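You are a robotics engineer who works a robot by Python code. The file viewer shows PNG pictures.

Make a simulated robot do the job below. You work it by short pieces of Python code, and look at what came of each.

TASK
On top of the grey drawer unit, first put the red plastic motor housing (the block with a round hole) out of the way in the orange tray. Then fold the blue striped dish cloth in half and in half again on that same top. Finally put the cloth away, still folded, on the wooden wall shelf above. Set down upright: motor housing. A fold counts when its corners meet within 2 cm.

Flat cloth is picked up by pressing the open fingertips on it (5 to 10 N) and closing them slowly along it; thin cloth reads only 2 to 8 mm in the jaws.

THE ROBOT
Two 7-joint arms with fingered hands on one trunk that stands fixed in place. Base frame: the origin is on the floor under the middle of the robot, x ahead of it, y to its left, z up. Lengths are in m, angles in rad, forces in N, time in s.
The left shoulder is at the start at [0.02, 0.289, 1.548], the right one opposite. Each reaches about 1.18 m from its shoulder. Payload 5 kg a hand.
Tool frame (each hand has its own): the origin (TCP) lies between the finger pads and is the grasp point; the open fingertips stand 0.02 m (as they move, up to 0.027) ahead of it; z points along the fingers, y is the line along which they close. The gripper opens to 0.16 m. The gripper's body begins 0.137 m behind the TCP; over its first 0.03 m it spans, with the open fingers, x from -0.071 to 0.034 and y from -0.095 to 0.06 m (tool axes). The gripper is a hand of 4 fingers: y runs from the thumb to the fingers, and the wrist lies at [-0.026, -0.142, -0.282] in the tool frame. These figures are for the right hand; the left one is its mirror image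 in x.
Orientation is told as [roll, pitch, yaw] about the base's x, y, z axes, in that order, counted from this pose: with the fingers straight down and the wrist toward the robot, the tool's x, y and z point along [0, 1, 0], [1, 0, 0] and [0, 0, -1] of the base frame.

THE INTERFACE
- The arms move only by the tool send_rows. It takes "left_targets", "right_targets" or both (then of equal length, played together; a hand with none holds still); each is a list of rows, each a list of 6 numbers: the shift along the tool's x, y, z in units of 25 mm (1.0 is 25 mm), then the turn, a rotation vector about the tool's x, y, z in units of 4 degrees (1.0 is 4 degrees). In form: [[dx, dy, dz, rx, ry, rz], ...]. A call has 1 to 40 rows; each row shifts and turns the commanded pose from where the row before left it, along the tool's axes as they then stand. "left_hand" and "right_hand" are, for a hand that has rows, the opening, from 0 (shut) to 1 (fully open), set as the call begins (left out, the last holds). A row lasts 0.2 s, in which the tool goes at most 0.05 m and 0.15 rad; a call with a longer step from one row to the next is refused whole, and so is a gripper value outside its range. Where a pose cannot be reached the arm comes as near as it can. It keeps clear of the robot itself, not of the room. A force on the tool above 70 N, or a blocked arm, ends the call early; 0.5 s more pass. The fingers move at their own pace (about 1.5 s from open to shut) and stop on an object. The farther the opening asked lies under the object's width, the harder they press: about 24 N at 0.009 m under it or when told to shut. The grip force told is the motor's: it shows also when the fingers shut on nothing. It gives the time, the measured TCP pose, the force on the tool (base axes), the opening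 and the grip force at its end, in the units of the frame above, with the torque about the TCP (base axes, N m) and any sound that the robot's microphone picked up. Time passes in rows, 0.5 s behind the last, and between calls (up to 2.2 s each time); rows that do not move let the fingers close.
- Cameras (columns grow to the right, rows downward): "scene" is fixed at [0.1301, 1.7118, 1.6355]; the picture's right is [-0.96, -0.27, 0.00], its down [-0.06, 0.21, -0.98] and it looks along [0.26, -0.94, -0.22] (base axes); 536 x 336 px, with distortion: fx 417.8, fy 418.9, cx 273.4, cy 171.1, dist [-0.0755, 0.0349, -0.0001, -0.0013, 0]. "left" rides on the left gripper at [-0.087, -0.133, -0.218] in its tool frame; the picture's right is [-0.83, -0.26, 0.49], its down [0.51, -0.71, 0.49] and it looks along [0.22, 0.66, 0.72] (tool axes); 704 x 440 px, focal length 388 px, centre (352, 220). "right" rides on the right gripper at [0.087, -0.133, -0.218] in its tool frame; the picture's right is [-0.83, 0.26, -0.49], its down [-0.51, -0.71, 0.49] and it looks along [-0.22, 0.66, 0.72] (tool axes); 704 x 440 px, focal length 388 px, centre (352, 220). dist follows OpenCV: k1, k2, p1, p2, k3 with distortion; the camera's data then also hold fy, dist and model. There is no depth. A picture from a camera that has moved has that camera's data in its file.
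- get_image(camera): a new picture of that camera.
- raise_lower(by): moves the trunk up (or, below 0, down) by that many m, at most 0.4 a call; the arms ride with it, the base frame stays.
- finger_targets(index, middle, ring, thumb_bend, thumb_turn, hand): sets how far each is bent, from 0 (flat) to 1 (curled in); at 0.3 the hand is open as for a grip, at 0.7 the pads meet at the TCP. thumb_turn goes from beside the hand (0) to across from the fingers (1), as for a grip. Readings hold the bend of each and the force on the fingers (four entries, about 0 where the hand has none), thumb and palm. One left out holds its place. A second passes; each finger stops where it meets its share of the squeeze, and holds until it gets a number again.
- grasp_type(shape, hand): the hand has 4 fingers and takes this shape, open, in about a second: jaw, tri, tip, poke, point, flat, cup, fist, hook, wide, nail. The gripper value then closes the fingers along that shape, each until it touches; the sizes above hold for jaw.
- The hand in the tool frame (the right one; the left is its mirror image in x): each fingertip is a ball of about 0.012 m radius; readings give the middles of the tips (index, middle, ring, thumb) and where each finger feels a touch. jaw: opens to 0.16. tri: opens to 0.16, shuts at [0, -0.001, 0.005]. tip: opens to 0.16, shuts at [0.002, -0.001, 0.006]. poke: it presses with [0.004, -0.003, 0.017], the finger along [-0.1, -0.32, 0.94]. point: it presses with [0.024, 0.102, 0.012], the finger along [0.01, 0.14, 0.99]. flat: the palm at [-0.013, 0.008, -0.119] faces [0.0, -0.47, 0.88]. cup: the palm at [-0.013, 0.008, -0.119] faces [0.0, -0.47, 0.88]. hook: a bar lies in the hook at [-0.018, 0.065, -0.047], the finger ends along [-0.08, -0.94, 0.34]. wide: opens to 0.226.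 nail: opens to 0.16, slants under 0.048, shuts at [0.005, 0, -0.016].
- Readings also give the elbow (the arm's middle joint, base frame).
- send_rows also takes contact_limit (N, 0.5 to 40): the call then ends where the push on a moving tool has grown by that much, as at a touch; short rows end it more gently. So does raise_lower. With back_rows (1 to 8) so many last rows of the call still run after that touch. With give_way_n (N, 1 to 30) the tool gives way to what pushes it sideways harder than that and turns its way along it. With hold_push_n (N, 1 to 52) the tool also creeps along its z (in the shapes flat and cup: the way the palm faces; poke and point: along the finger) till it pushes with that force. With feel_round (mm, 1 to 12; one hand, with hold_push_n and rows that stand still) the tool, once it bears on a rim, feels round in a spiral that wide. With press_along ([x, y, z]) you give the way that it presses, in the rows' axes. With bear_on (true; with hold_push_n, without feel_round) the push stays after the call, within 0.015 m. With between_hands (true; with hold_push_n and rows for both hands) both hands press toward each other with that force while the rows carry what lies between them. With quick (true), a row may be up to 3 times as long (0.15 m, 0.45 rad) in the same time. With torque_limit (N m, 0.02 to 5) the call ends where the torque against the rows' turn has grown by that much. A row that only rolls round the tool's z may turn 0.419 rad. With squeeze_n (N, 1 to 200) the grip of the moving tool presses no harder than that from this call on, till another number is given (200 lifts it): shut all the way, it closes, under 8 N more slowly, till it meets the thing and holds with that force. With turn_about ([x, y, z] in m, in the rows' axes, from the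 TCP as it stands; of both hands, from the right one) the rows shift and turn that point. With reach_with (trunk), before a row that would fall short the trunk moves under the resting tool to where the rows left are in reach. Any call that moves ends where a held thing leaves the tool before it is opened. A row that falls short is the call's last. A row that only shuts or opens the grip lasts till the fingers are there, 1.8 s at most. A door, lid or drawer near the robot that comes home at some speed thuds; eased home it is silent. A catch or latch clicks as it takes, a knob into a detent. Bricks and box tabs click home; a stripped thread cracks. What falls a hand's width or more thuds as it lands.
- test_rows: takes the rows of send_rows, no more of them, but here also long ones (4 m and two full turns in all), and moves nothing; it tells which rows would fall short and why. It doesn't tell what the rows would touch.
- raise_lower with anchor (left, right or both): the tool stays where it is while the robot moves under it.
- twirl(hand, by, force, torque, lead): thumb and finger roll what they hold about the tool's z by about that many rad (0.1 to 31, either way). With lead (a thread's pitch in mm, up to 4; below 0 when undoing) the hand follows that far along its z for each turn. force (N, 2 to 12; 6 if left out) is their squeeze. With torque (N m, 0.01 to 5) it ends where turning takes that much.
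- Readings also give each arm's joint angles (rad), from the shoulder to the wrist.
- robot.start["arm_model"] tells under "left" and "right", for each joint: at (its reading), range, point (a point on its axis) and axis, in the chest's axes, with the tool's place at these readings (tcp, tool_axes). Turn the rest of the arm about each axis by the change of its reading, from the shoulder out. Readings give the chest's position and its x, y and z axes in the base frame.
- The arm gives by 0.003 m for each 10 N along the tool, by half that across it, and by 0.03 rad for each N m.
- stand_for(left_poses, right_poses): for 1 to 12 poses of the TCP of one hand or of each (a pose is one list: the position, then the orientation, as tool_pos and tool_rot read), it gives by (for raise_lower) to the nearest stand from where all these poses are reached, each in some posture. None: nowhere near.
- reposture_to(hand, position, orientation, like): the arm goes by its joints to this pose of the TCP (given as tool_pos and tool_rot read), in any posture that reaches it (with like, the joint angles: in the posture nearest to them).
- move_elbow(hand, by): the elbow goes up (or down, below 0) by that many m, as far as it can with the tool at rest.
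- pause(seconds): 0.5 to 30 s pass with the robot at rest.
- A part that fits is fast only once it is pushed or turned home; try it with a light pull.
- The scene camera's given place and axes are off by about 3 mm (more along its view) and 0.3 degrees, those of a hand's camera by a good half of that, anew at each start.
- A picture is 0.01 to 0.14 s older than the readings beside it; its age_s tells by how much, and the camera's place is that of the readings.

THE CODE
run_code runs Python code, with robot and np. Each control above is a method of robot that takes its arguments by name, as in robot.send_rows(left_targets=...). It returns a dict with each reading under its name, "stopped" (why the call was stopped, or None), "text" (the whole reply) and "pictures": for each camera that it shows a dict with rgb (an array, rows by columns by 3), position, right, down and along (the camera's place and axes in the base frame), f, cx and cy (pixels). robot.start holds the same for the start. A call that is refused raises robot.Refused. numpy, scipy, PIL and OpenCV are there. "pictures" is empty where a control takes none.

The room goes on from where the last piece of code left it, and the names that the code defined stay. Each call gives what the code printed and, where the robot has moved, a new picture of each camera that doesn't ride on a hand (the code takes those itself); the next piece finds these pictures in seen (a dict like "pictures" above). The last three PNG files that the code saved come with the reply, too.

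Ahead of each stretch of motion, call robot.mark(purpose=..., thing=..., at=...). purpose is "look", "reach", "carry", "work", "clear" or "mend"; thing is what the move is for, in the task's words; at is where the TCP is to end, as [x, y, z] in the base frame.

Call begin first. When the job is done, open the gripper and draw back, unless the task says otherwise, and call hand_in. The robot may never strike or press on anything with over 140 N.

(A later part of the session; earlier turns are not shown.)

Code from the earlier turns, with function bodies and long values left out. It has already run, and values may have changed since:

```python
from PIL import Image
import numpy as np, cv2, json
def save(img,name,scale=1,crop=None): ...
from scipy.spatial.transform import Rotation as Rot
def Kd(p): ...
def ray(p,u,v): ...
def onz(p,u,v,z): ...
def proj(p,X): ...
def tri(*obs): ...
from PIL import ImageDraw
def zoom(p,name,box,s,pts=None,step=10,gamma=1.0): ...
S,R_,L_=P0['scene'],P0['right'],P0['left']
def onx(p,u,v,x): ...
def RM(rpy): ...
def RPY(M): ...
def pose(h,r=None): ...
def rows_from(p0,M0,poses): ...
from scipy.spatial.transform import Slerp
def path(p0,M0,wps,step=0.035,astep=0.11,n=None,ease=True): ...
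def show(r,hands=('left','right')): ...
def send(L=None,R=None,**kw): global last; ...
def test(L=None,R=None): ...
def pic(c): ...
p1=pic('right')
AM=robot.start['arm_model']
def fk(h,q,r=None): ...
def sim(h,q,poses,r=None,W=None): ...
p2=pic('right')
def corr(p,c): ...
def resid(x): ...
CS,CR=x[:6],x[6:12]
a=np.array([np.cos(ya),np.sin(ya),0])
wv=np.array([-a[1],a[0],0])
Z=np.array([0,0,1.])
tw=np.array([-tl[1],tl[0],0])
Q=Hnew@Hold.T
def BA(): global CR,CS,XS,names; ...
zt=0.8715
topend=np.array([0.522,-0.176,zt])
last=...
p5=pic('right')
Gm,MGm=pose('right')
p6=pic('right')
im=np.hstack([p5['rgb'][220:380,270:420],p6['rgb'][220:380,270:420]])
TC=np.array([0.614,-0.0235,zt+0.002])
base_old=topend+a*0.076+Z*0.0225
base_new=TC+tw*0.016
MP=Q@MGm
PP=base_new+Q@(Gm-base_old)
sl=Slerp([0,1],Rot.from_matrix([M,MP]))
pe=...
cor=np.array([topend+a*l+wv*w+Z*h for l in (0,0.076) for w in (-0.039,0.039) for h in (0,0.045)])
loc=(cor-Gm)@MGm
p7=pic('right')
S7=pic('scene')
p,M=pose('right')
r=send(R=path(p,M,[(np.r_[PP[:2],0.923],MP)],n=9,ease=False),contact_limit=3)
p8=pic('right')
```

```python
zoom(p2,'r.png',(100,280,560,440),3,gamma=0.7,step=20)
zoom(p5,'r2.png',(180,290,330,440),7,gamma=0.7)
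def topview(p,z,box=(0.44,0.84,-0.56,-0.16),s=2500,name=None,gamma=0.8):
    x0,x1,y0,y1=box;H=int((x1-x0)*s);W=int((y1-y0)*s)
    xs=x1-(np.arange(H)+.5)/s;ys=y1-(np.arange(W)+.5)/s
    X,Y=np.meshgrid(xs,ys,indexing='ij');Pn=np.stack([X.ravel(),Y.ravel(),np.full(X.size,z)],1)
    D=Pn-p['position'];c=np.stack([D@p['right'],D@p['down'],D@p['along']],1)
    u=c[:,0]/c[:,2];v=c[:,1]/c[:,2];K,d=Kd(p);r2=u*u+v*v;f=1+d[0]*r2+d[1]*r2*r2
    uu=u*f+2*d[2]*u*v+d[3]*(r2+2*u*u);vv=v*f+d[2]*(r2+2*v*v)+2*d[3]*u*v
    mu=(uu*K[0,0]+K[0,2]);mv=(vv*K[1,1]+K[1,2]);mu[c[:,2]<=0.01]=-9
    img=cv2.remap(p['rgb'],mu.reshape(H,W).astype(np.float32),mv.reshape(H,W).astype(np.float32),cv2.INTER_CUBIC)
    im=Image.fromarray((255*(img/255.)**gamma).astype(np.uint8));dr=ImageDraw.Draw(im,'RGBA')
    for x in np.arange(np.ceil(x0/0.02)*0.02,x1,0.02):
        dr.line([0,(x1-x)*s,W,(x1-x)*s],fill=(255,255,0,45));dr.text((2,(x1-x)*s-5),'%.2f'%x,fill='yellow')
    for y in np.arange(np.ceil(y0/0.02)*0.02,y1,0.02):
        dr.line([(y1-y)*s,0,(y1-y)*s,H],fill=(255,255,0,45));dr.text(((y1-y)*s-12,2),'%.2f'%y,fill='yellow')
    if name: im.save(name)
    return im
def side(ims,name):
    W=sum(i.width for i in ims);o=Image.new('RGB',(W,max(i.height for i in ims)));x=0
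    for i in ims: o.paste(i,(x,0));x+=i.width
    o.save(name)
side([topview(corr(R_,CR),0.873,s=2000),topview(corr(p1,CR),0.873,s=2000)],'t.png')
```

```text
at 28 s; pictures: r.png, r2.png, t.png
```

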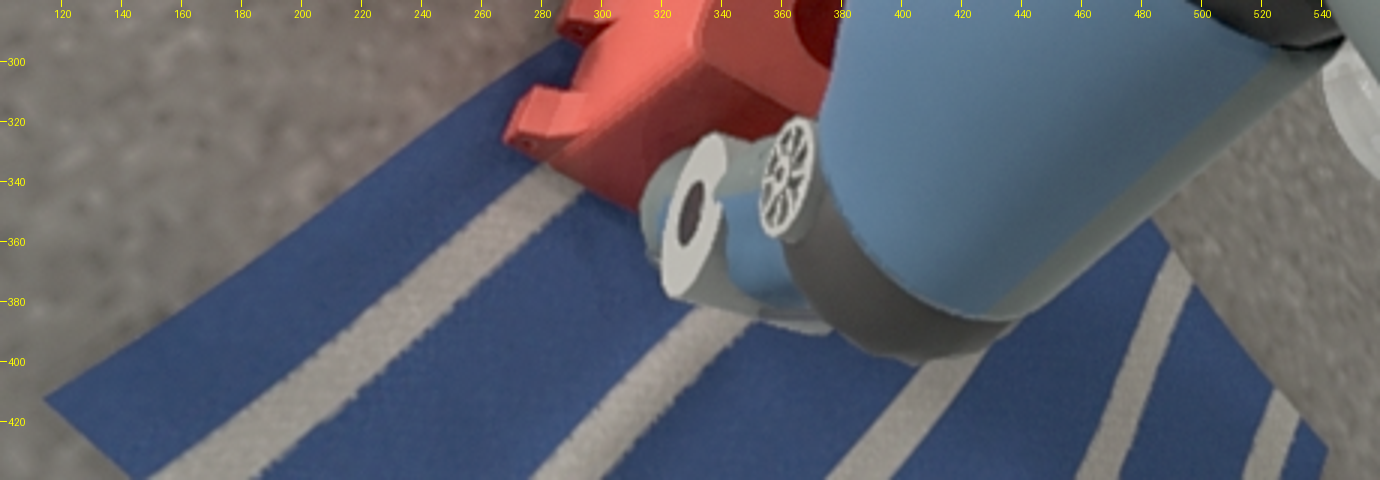

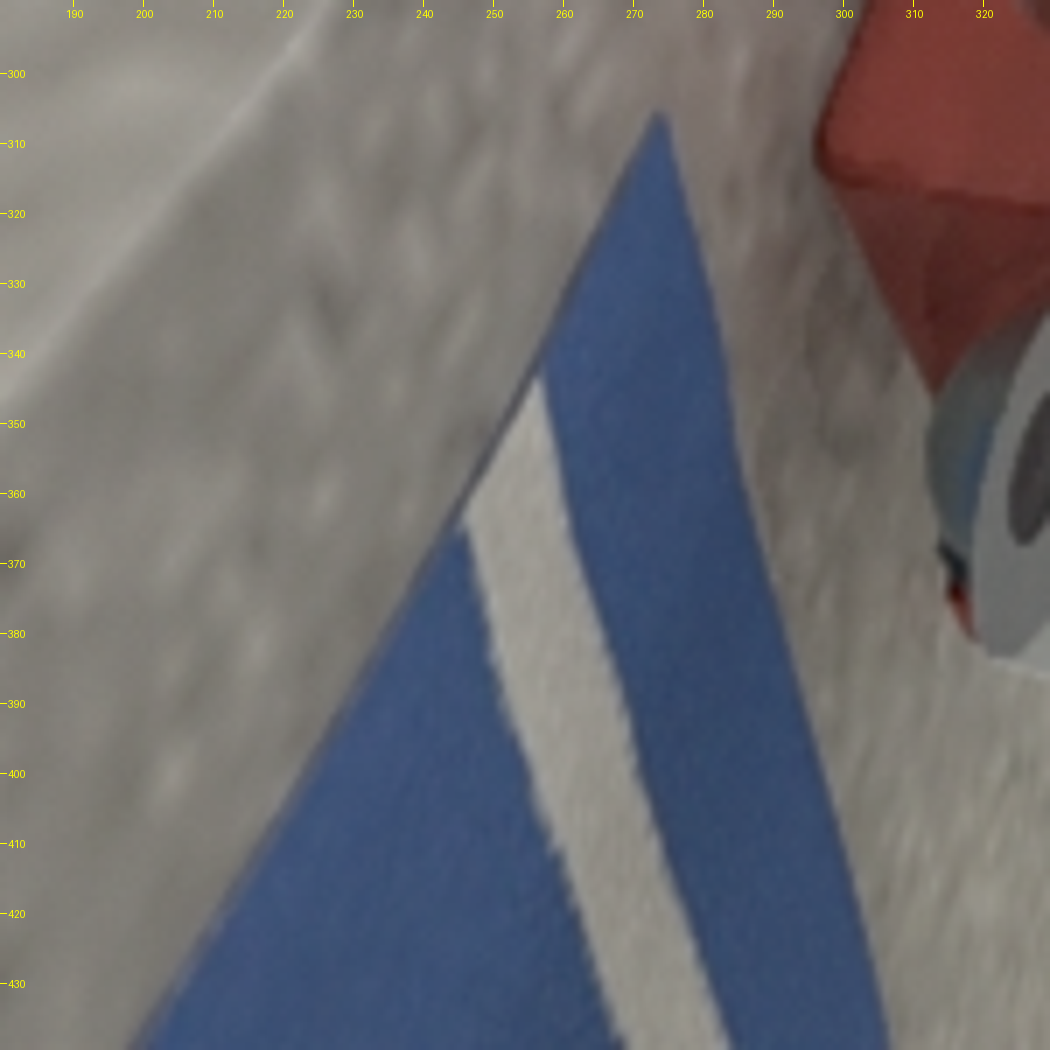

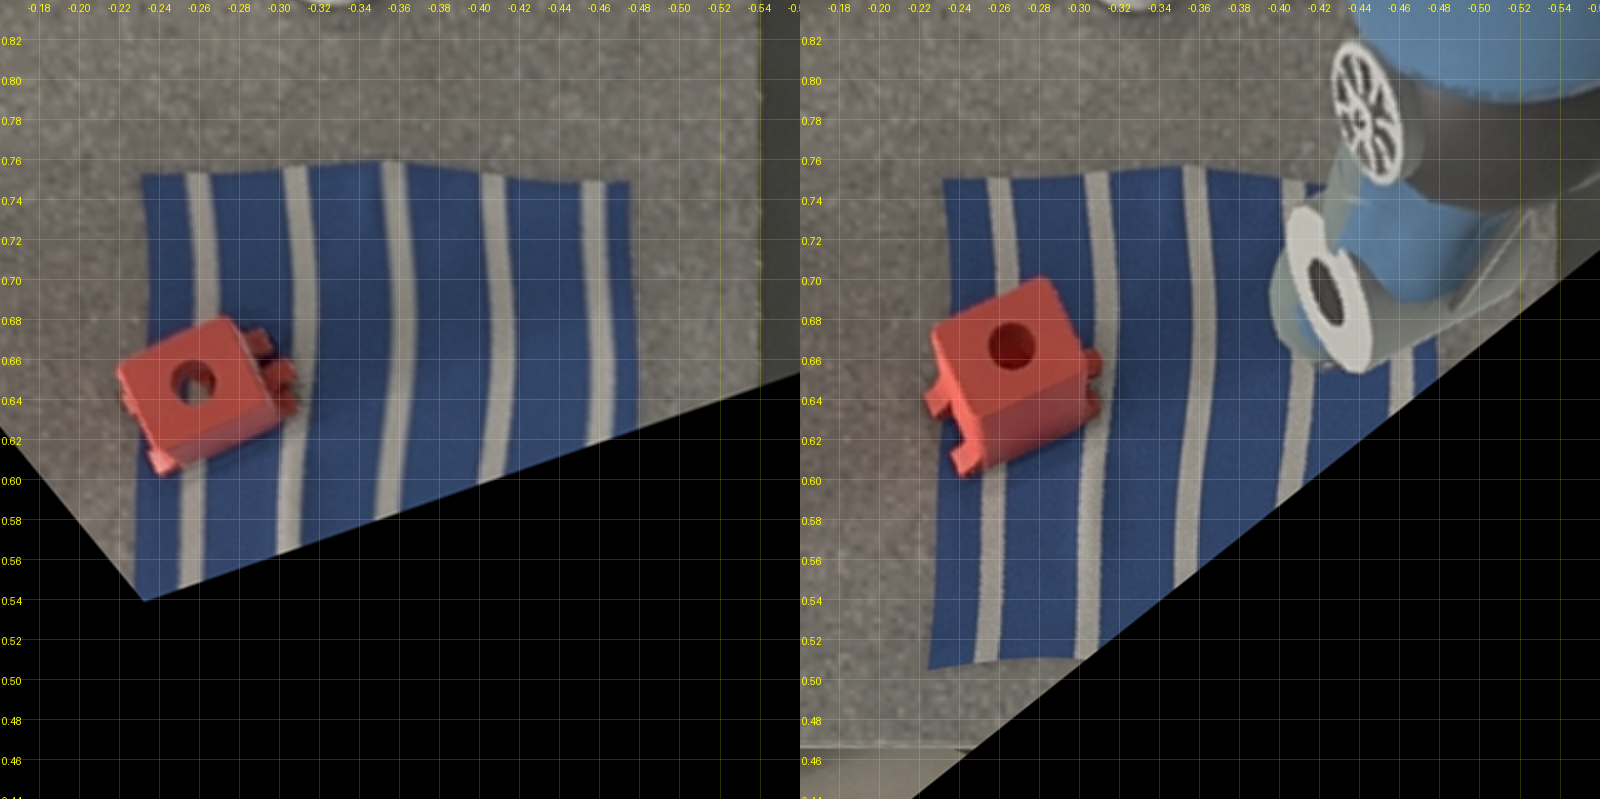

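```python
yL,yR=np.radians(-12),np.radians(9)
ML=RM([0,0.025,yL]);MR=RM([0,0.025,yR])
print(ML[:,1])
gL=np.array([0.713,-0.258,0.892]);gR=np.array([0.710,-0.449,0.892])
def pl(p,M): return [float(x) for x in np.r_[p,RPY(M)]]
offs=[np.zeros(3),np.array([0,0,0.1]),np.array([-0.07,0,0.07]),np.array([-0.15,0,0.01])]
print(robot.stand_for(left_poses=[pl(gL+o,ML) for o in offs],right_poses=[pl(gR+o,MR) for o in offs])['text'])
pR,MRn=pose('right');pL,MLn=pose('left')
n=26
pathR=path(pR,MRn,[(pR-MRn[:,2]*0.05+Z*0.02,MRn),((0.64,-0.22,1.04),RM([0.3,0,0.22])),(gR+[-0.02,0,0.12],MR)],n=n)
pathL=path(pL,MLn,[((0.66,0.10,1.47),RM([0,0,-0.05])),((0.62,-0.08,1.25),RM([0,0,-0.15])),(gL+[-0.02,0,0.12],ML)],n=n)
for h,pp,g,M in (('right',pathR,gR,MR),('left',pathL,gL,ML)):
    o=sim(h,last[h+'_joint angles'],pp+[(g,M)]+[(g+x,M) for x in offs[2:]])
    for i in (5,10,15,20,25,26,27,28): print(h,i,o[i][0],o[i][1])
test(L=pathL+[(gL,ML)],R=pathR+[(gR,MR)])
zoom(S,'s.png',(170,10,340,130),7)
```

```text
[ 0.9778 -0.2078 -0.025 ]
by: -0.5
right 5 [ 1.7667  0.3329  0.3251  1.7238 -1.0511  0.5018  0.6752] [ 0.4467 -0.4216  1.6003]
right 10 [ 1.9611  0.2939  0.1342  1.8511 -0.862   0.4979  0.5062] [ 0.4324 -0.4109  1.6812]
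right 15 [ 2.0294  0.276  -0.0085  1.8584 -0.8138  0.4857  0.434 ] [ 0.4234 -0.4079  1.7089]
right 20 [ 2.0279  0.3084 -0.0985  1.7796 -0.8511  0.4391  0.4142] [ 0.4189 -0.4248  1.7063]
right 25 [ 1.9749  0.3322 -0.1548  1.6649 -0.8716  0.4082  0.4009] [ 0.4228 -0.4367  1.6837]
right 26 [ 1.6863  0.3251 -0.0808  1.398  -0.8523  0.4241  0.4232] [ 0.4462 -0.4315  1.564 ]
right 27 [ 1.8876  0.3104 -0.1949  1.7284 -0.7438  0.5578  0.2876] [ 0.4355 -0.4288  1.6493]
right 28 [ 1.7577  0.3001 -0.231   1.8141 -0.6358  0.7673  0.1775] [ 0.4459 -0.4257  1.5954]
left 5 [ 2.8687 -0.156   0.2326  1.8794 -0.2017 -0.3363  0.4164] [0.1738 0.2154 1.9641]
left 10 [ 2.809  -0.351   0.3127  1.9661 -0.1419 -0.1343  0.5185] [0.1897 0.1289 1.9317]
left 15 [ 2.6247 -0.6518  0.3318  1.8574 -0.0421  0.02    0.6338] [0.2232 0.0123 1.8361]
left 20 [ 2.299  -0.8786  0.1472  1.5329  0.0304 -0.0214  0.7023] [ 0.2552 -0.0551  1.711 ]
left 25 [ 1.7901 -0.9468 -0.2605  1.0552  0.033  -0.191   0.7623] [ 0.2915 -0.0655  1.5749]
left 26 [ 1.287  -0.8497 -0.6716  0.6409 -0.0267 -0.2845  0.8756] [ 0.3133 -0.0296  1.4358]
left 27 [ 1.7128 -1.0497 -0.3645  1.1364  0.072  -0.101   0.8404] [ 0.2577 -0.0895  1.5502]
left 28 [ 1.5312 -1.2139 -0.5846  1.2397  0.142  -0.0028  0.9589] [ 0.1949 -0.1202  1.5136]
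every row is in reach
left fingertips at the last pose, as now bent (base frame): [[0.798, -0.287, 0.887], [0.805, -0.258, 0.886], [0.812, -0.23, 0.892], [0.62, -0.238, 0.894]]
right fingertips at the last pose, as now bent (base frame): [[0.743, -0.432, 0.885], [0.747, -0.461, 0.884], [0.747, -0.491, 0.89], [0.667, -0.455, 0.889]]
at 28 s; pictures: scene, s.png
```

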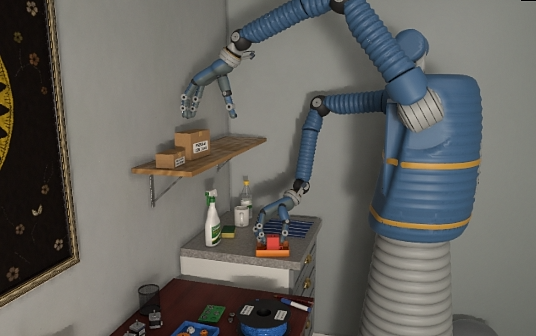

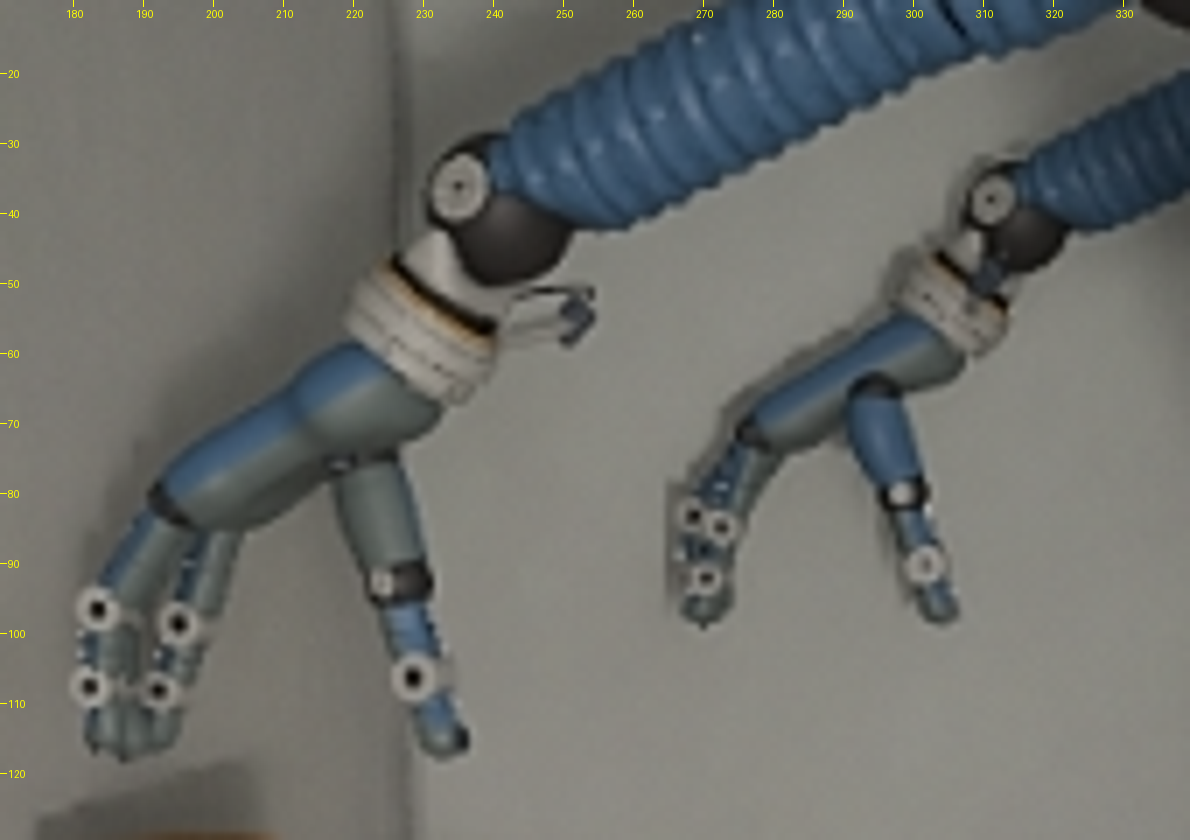

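```python
ML=RM([0,-0.025,yL]);MR=RM([0,-0.025,yR])
for o in offs:
    print(o,'L',robot.stand_for(left_poses=[pl(gL+o,ML)])['text'],'R',robot.stand_for(right_poses=[pl(gR+o,MR)])['text'])
arc=[np.array(x) for x in [(0,0,0),(-0.01,0,0.04),(-0.04,0,0.07),(-0.08,0,0.075),(-0.12,0,0.05),(-0.15,0,0.01)]]
test(L=pathL+[(gL+x,ML) for x in arc],R=pathR+[(gR+x,MR) for x in arc])
for yy in (-20,-30,-45):
    M_=RM([0,-0.025,np.radians(yy)])
    print(yy,robot.stand_for(left_poses=[pl(gL+o,M_) for o in offs])['text'])
```

```text
[0. 0. 0.] L by: -0.4 R by: 0.0
[0.  0.  0.1] L by: -0.3 R by: 0.0
[-0.07  0.    0.07] L by: -0.4 R by: 0.0
[-0.15  0.    0.01] L by: -0.5 R by: 0.0
every row is in reach
left fingertips at the last pose, as now bent (base frame): [[0.648, -0.287, 0.902], [0.655, -0.258, 0.901], [0.662, -0.23, 0.907], [0.47, -0.239, 0.899]]
right fingertips at the last pose, as now bent (base frame): [[0.593, -0.431, 0.898], [0.598, -0.461, 0.896], [0.597, -0.49, 0.902], [0.517, -0.454, 0.898]]
-20 by: -0.4
-30 by: -0.3
-45 by: -0.3
at 28 s; pictures: scene
```

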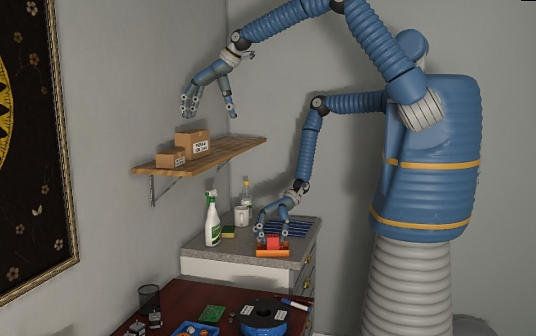

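```python
def ik_all(h,p,M,dz=0,N=40,seed=0,margin=0.0):
    rng=np.random.default_rng(seed);lo,hi=np.array(AM[h]['range']).T;lo=lo+margin;hi=hi-margin
    r=dict(last);r['chest position']=np.array(last['chest position'])+[0,0,dz];out=[]
    for k in range(N):
        q=rng.uniform(lo,hi)*0.6+0.4*np.clip(np.array([1,0.2,0,1.2,0,0,0]),lo,hi)
        for it in range(40):
            t,Nn,pts,axs=fk(h,q,r);e=np.r_[p-t,0.3*Rot.from_matrix(M@Nn.T).as_rotvec()]
            if np.linalg.norm(e)<1e-4: break
            J=np.vstack([np.cross(axs,t-pts).T,0.3*axs.T]);d=J.T@np.linalg.solve(J@J.T+1e-3*np.eye(6),e)
            q=np.clip(q+d/max(1,np.abs(d).max()/0.5),lo,hi)
        if np.linalg.norm(e)<2e-3: out.append((float(np.minimum(q-lo,hi-q).min()),q,pts[3]))
    return sorted(out,key=lambda x:-x[0])
for dz in (0,-0.15,-0.3):
    for o in (offs[0],offs[3]):
        s_=ik_all('left',gL+o,ML,dz,N=20)
        print(dz,o,len(s_),s_[0] if s_ else None)
```

```text
0 [0. 0. 0.] 4 (0.09759195599219495, array([ 1.0614, -0.3038,  1.3453,  0.712 ,  0.5698,  0.8643, -1.8325]), array([0.3818, 0.1259, 1.3389]))
0 [-0.15  0.    0.01] 15 (0.25355666536893745, array([ 0.9935, -0.1479,  1.3527,  1.2669,  0.3452,  1.2246, -1.5837]), array([0.3842, 0.1925, 1.3037]))
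-0.15 [0. 0. 0.] 7 (0.22125016344176543, array([ 1.2668, -0.1802,  1.4303,  1.0798,  0.6764,  1.1137, -1.8187]), array([0.4344, 0.1781, 1.2642]))
-0.15 [-0.15  0.    0.01] 15 (0.2936656986742572, array([ 1.1961, -0.1078,  1.4419,  1.519 ,  0.526 ,  1.4254, -1.5963]), array([0.4306, 0.2097, 1.2331]))
-0.3 [0. 0. 0.] 7 (0.2621310018122684, array([ 1.4678, -0.1393,  1.5179,  1.2282,  0.8444,  1.2664, -1.8537]), array([0.4576, 0.1958, 1.2018]))
-0.3 [-0.15  0.    0.01] 11 (0.29835104704396176, array([ 1.4095, -0.1031,  1.5625,  1.6363,  0.7401,  1.5608, -1.6162]), array([0.4575, 0.2116, 1.1774]))
at 28 s; pictures: none, as the robot has not moved
```

```python
pR,MRn=pose('right');pL,MLn=pose('left')
robot.mark(purpose='clear',thing='red plastic motor housing',at=list(pR-MRn[:,2]*0.05+Z*0.02))
r=robot.send_rows(right_targets=[[0]*6],right_hand=0.46,squeeze_n=200); last=r; show(r,['right'])
n=24
hR=gR+[-0.025,0,0.12];hL=gL+[-0.025,0.008,0.27]
pathR=path(pR,MRn,[(pR-MRn[:,2]*0.05+Z*0.022,MRn),((0.645,-0.22,1.03),RM([0.3,0,0.22])),(hR,MR)],n=n)
pathL=path(pL,MLn,[((0.66,0.11,1.48),RM([0,0,-0.05])),((0.635,-0.07,1.29),RM([0,0,-0.15])),(hL,ML)],n=n)
test(L=pathL,R=pathR)
robot.mark(purpose='reach',thing='blue striped dish cloth',at=list(gR))
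r=send(L=pathL,R=pathR,left_hand=0.25)
print(r['left_joint angles'],r['right_joint angles'],r['chest position'])
pl9=pic('left');pr9=pic('right');save(pl9['rgb'],'l.png',2);save(pr9['rgb'],'r.png',2)
```

```text
t 29.3 stopped: None
right pos [0.6106, -0.0131, 0.9331] rot [0.701, 0.003, 0.288] F [0.3, -0.4, 0.6] T [-0.01, 0.0, 0.01] w 0.0732 grip 0.1 ff [0.1, 0.0, 0.0, 0.1, 0.1, 0.0] elbow [0.4566, -0.3898, 1.5216]
  > right joints allow a turn about the tool's z of: [2.967, -1.571]
every row is in reach
left fingertips at the last pose, as now bent (base frame): [[0.773, -0.279, 1.162], [0.78, -0.25, 1.161], [0.787, -0.222, 1.167], [0.595, -0.23, 1.159]]
right fingertips at the last pose, as now bent (base frame): [[0.731, -0.431, 1.005], [0.736, -0.46, 1.006], [0.741, -0.489, 1.011], [0.634, -0.457, 1.005]]
t 35.9 stopped: None
left pos [0.6867, -0.2486, 1.1658] rot [-0.002, -0.023, -0.208] F [-0.3, 0.3, 0.1] T [-0.05, 0.0, 0.0] w 0.0372 grip 0.1 ff [0.1, 0.0, 0.1, 0.1, 0.0, 0.0] elbow [0.4204, 0.1347, 1.687]
right pos [0.6832, -0.4521, 1.0117] rot [0.006, -0.027, 0.154] F [-0.2, -0.4, -0.7] T [0.0, -0.01, -0.01] w 0.073 grip 0.0 ff [0.0, 0.0, 0.1, 0.1, 0.1, 0.1] elbow [0.4204, -0.4302, 1.691]
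  > left joints allow a turn about the tool's z of: [0.698, -0.698]
  > right joints allow a turn about the tool's z of: [0.698, -3.316]
[1.946, -0.29, 0.866, 1.381, -1.829, -0.798, 1.714] [1.988, 0.302, -0.201, 1.751, -0.763, 0.541, 0.316] [0.012, -0.0054, 1.5477]
at 36 s; pictures: scene, l.png, r.png
```

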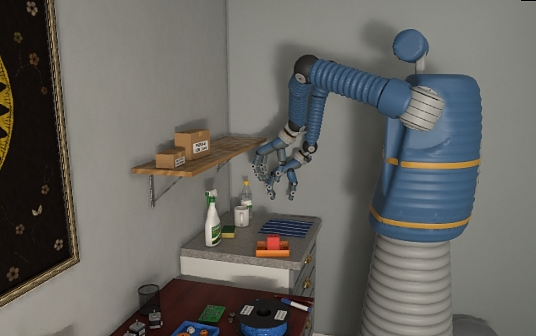

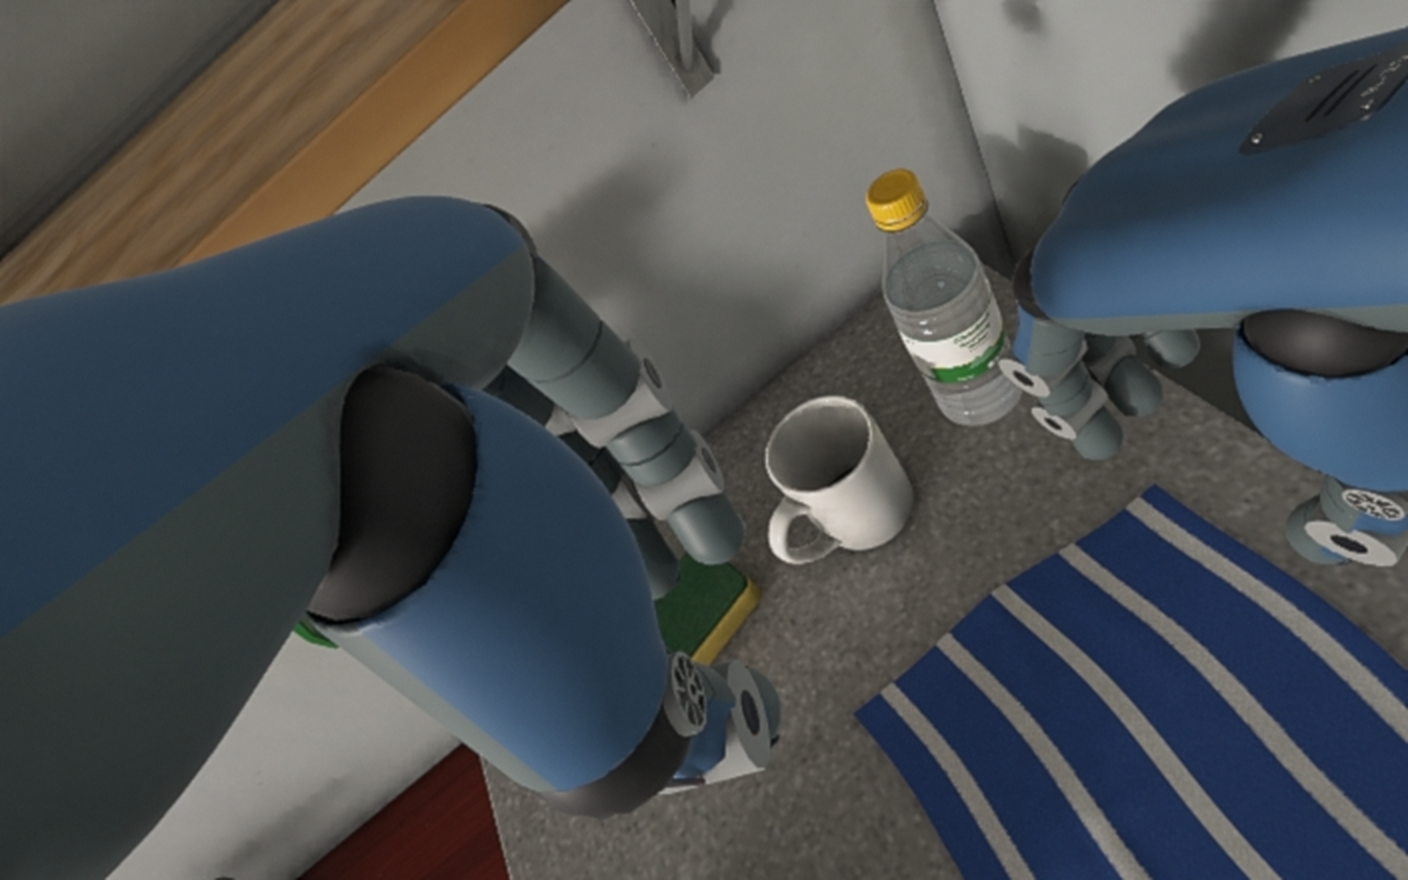

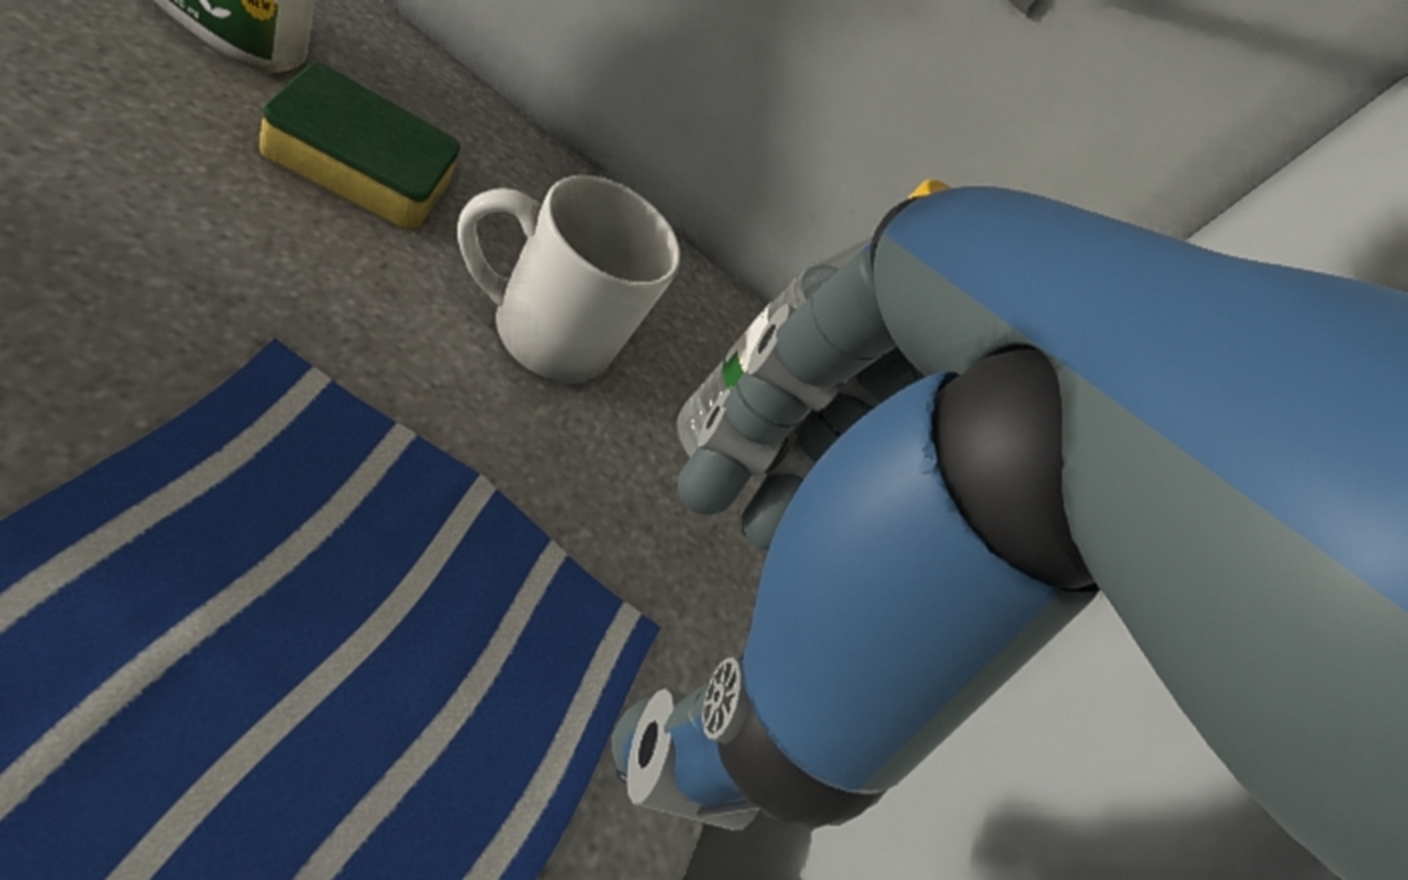

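```python
robot.mark(purpose='reach',thing='blue striped dish cloth',at=list(gL))
r=robot.raise_lower(by=-0.15,anchor='right');last=r;show(r)
print(r['left_joint angles'],r['right_joint angles'],r['chest position'])
pl10=pic('left');pr10=pic('right')
zoom(pl10,'l.png',(330,100,704,440),3,step=20);zoom(pr10,'r.png',(0,140,380,440),3,step=20)
side([topview(pl10,0.873,s=2000),topview(corr(pr10,CR),0.873,s=2000)],'t.png')
```

```text
t 39.0 stopped: None
left pos [0.6867, -0.251, 1.0159] rot [-0.002, -0.021, -0.208] F [0.8, 0.4, -0.5] T [0.01, -0.04, -0.02] w 0.0372 grip 0.0 ff [0.1, 0.1, 0.0, 0.1, 0.0, 0.0] elbow [0.4201, 0.136, 1.5305]
right pos [0.6837, -0.4506, 1.0111] rot [0.006, -0.027, 0.152] F [0.5, 0.4, 0.4] T [0.02, -0.01, 0.03] w 0.073 grip 0.0 ff [0.1, 0.0, 0.0, 0.0, 0.1, 0.0] elbow [0.3439, -0.4495, 1.6639]
[1.946, -0.291, 0.864, 1.372, -1.82, -0.796, 1.703] [2.337, 0.347, -0.216, 1.894, -0.953, 0.339, 0.431] [0.0108, -0.0054, 1.399]
at 39 s; pictures: scene, l.png, r.png, t.png
```

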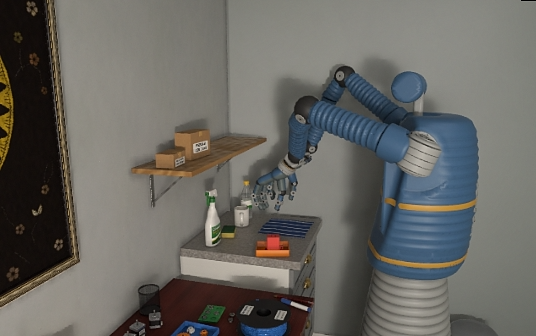

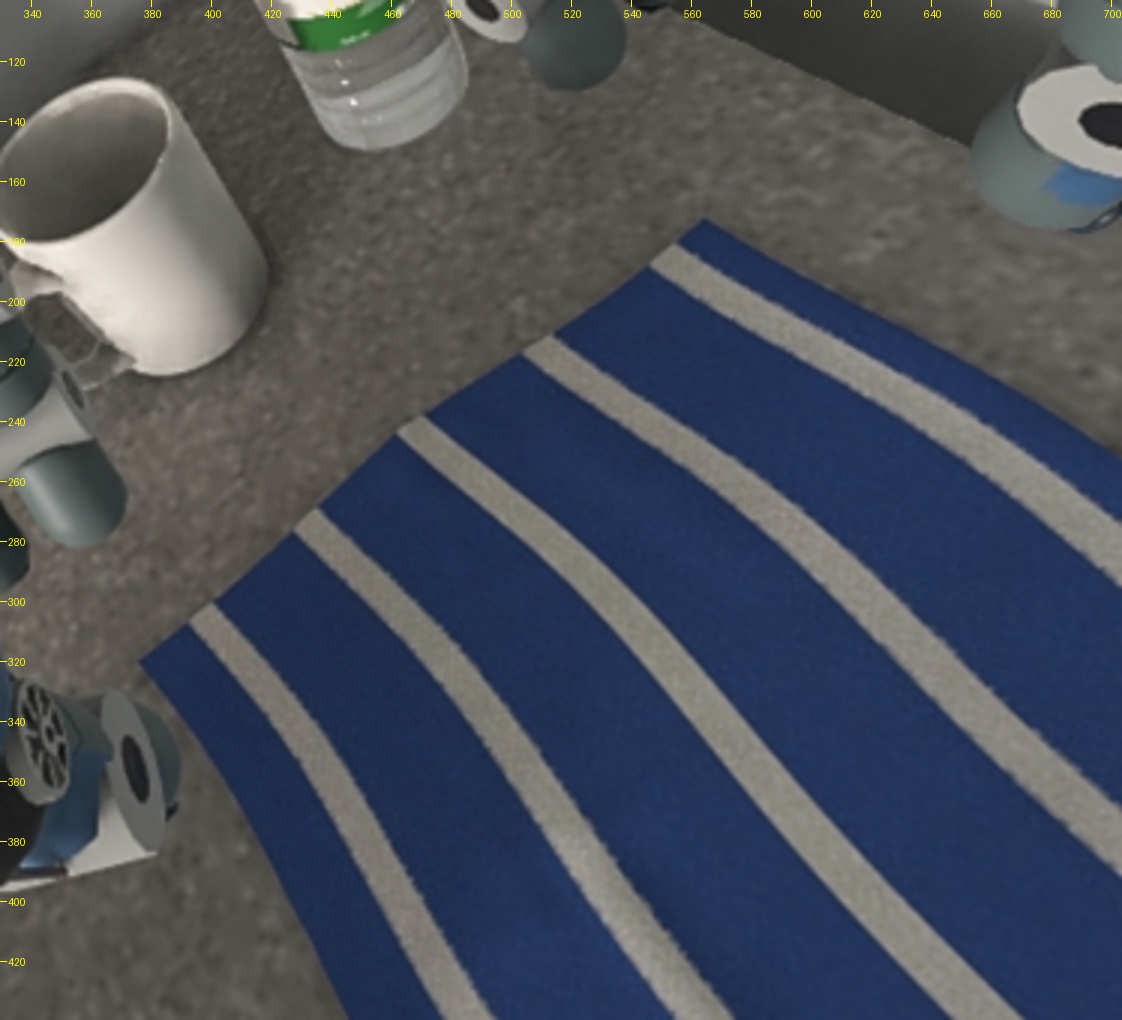

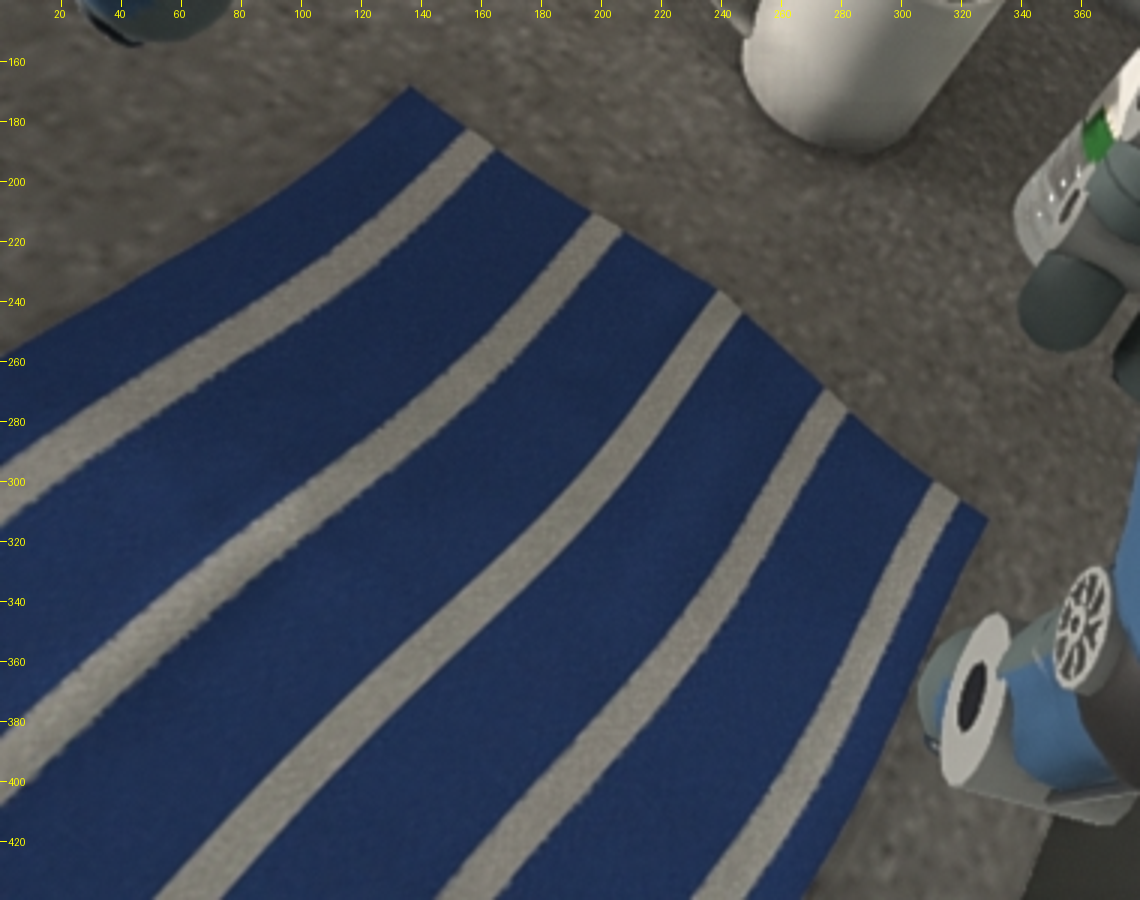

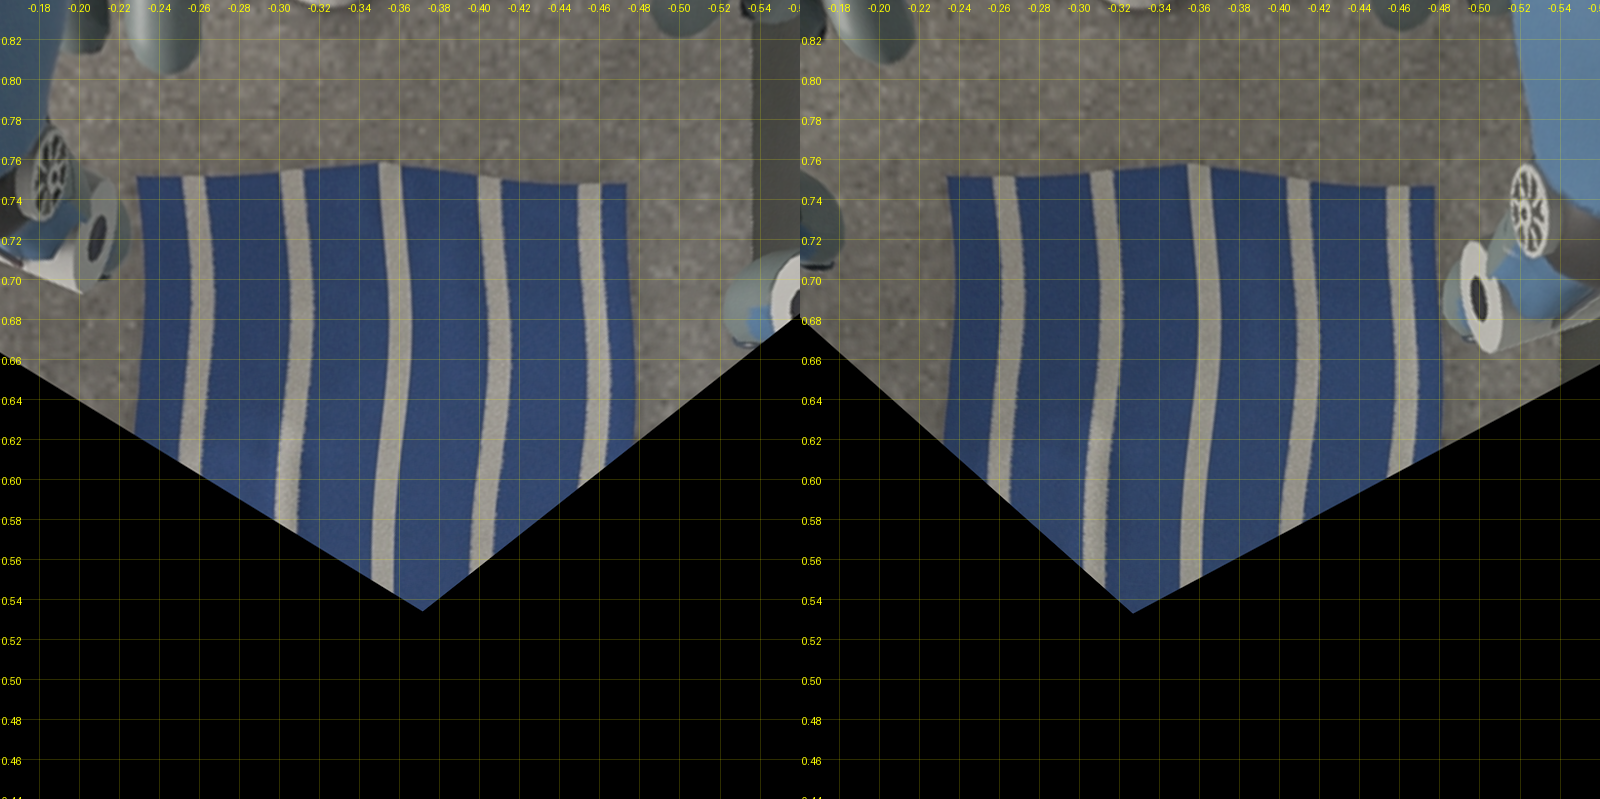

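```python
gL=np.array([0.713,-0.256,0.899]);gR=np.array([0.709,-0.450,0.899])
robot.mark(purpose='reach',thing='blue striped dish cloth',at=list(gR))
pathL=path(*pose('left'),[(gL+Z*0.03,ML),(gL,ML)],n=8);pathR=path(*pose('right'),[(gR+Z*0.03,MR),(gR,MR)],n=8)
test(L=pathL,R=pathR)
r=send(L=pathL,R=pathR,right_hand=0.25)
print(r['left_joint angles'],r['left_fingertips'],r['right_fingertips'])
robot.mark(purpose='work',thing='blue striped dish cloth',at=list(gR-Z*0.008))
r=robot.send_rows(left_targets=[[0]*6]*6,right_targets=[[0]*6]*6,hold_push_n=6);last=r;show(r)
print(r['left_fingertips'],r['right_fingertips'])
pl11=pic('left');pr11=pic('right');save(pl11['rgb'],'l.png',2);save(pr11['rgb'],'r.png',2)
```

```text
every row is in reach
left fingertips at the last pose, as now bent (base frame): [[0.743, -0.271, 0.893], [0.75, -0.243, 0.893], [0.756, -0.215, 0.9], [0.68, -0.248, 0.893]]
right fingertips at the last pose, as now bent (base frame): [[0.755, -0.431, 0.893], [0.76, -0.46, 0.894], [0.766, -0.489, 0.899], [0.659, -0.458, 0.893]]
t 41.0 stopped: None
left pos [0.7134, -0.2565, 0.8974] rot [0.001, -0.026, -0.208] F [0.2, 0.0, -0.6] T [0.02, -0.03, -0.03] w 0.0372 grip 0.1 ff [0.0, 0.1, 0.0, 0.1, 0.1, 0.1] elbow [0.4409, 0.1376, 1.3993]
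right pos [0.7092, -0.4492, 0.8986] rot [0.001, -0.023, 0.156] F [-0.8, 0.2, -0.4] T [0.01, -0.02, 0.02] w 0.0387 grip 0.1 ff [0.0, 0.0, 0.0, 0.0, 0.1, 0.0] elbow [0.4126, -0.4319, 1.568]
  > left joints allow a turn about the tool's z of: [0.524, -0.524]
  > right joints allow a turn about the tool's z of: [1.222, -0.175]
[1.621, -0.281, 0.918, 1.161, -2.066, -0.85, 1.648] [[-0.0093, 0.0323, 0.0069], [0.0198, 0.0333, 0.0072], [0.0481, 0.033, 0.0001], [0.0004, -0.0333, 0.0051]] [[0.0103, 0.0319, 0.0068], [-0.0187, 0.0329, 0.0065], [-0.0479, 0.0327, 0.0014], [0.0004, -0.0339, 0.0048]]
t 42.5 stopped: None
left pos [0.7131, -0.2557, 0.8921] rot [-0.002, -0.022, -0.207] F [-0.6, 1.7, 7.1] T [0.07, 0.24, -0.03] w 0.0383 grip 0.1 ff [0.1, 0.1, 0.0, 0.0, 1.2, 0.0] elbow [0.4388, 0.1374, 1.3901]
right pos [0.7098, -0.4497, 0.8924] rot [-0.001, -0.013, 0.158] F [-0.7, 0.4, 8.1] T [0.0, 0.32, 0.02] w 0.0388 grip 0.1 ff [0.1, 0.0, 0.0, 0.0, 3.4, 0.1] elbow [0.4121, -0.4309, 1.5604]
  > left joints allow a turn about the tool's z of: [0.524, -0.524]
  > right joints allow a turn about the tool's z of: [1.222, -0.175]
[[-0.0093, 0.0323, 0.0069], [0.0198, 0.0333, 0.0072], [0.0481, 0.033, 0.0001], [0.0004, -0.0333, 0.0051]] [[0.0103, 0.0319, 0.0068], [-0.0187, 0.0329, 0.0065], [-0.0479, 0.0327, 0.0014], [0.0004, -0.0339, 0.0048]]
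at 43 s; pictures: scene, l.png, r.png
```

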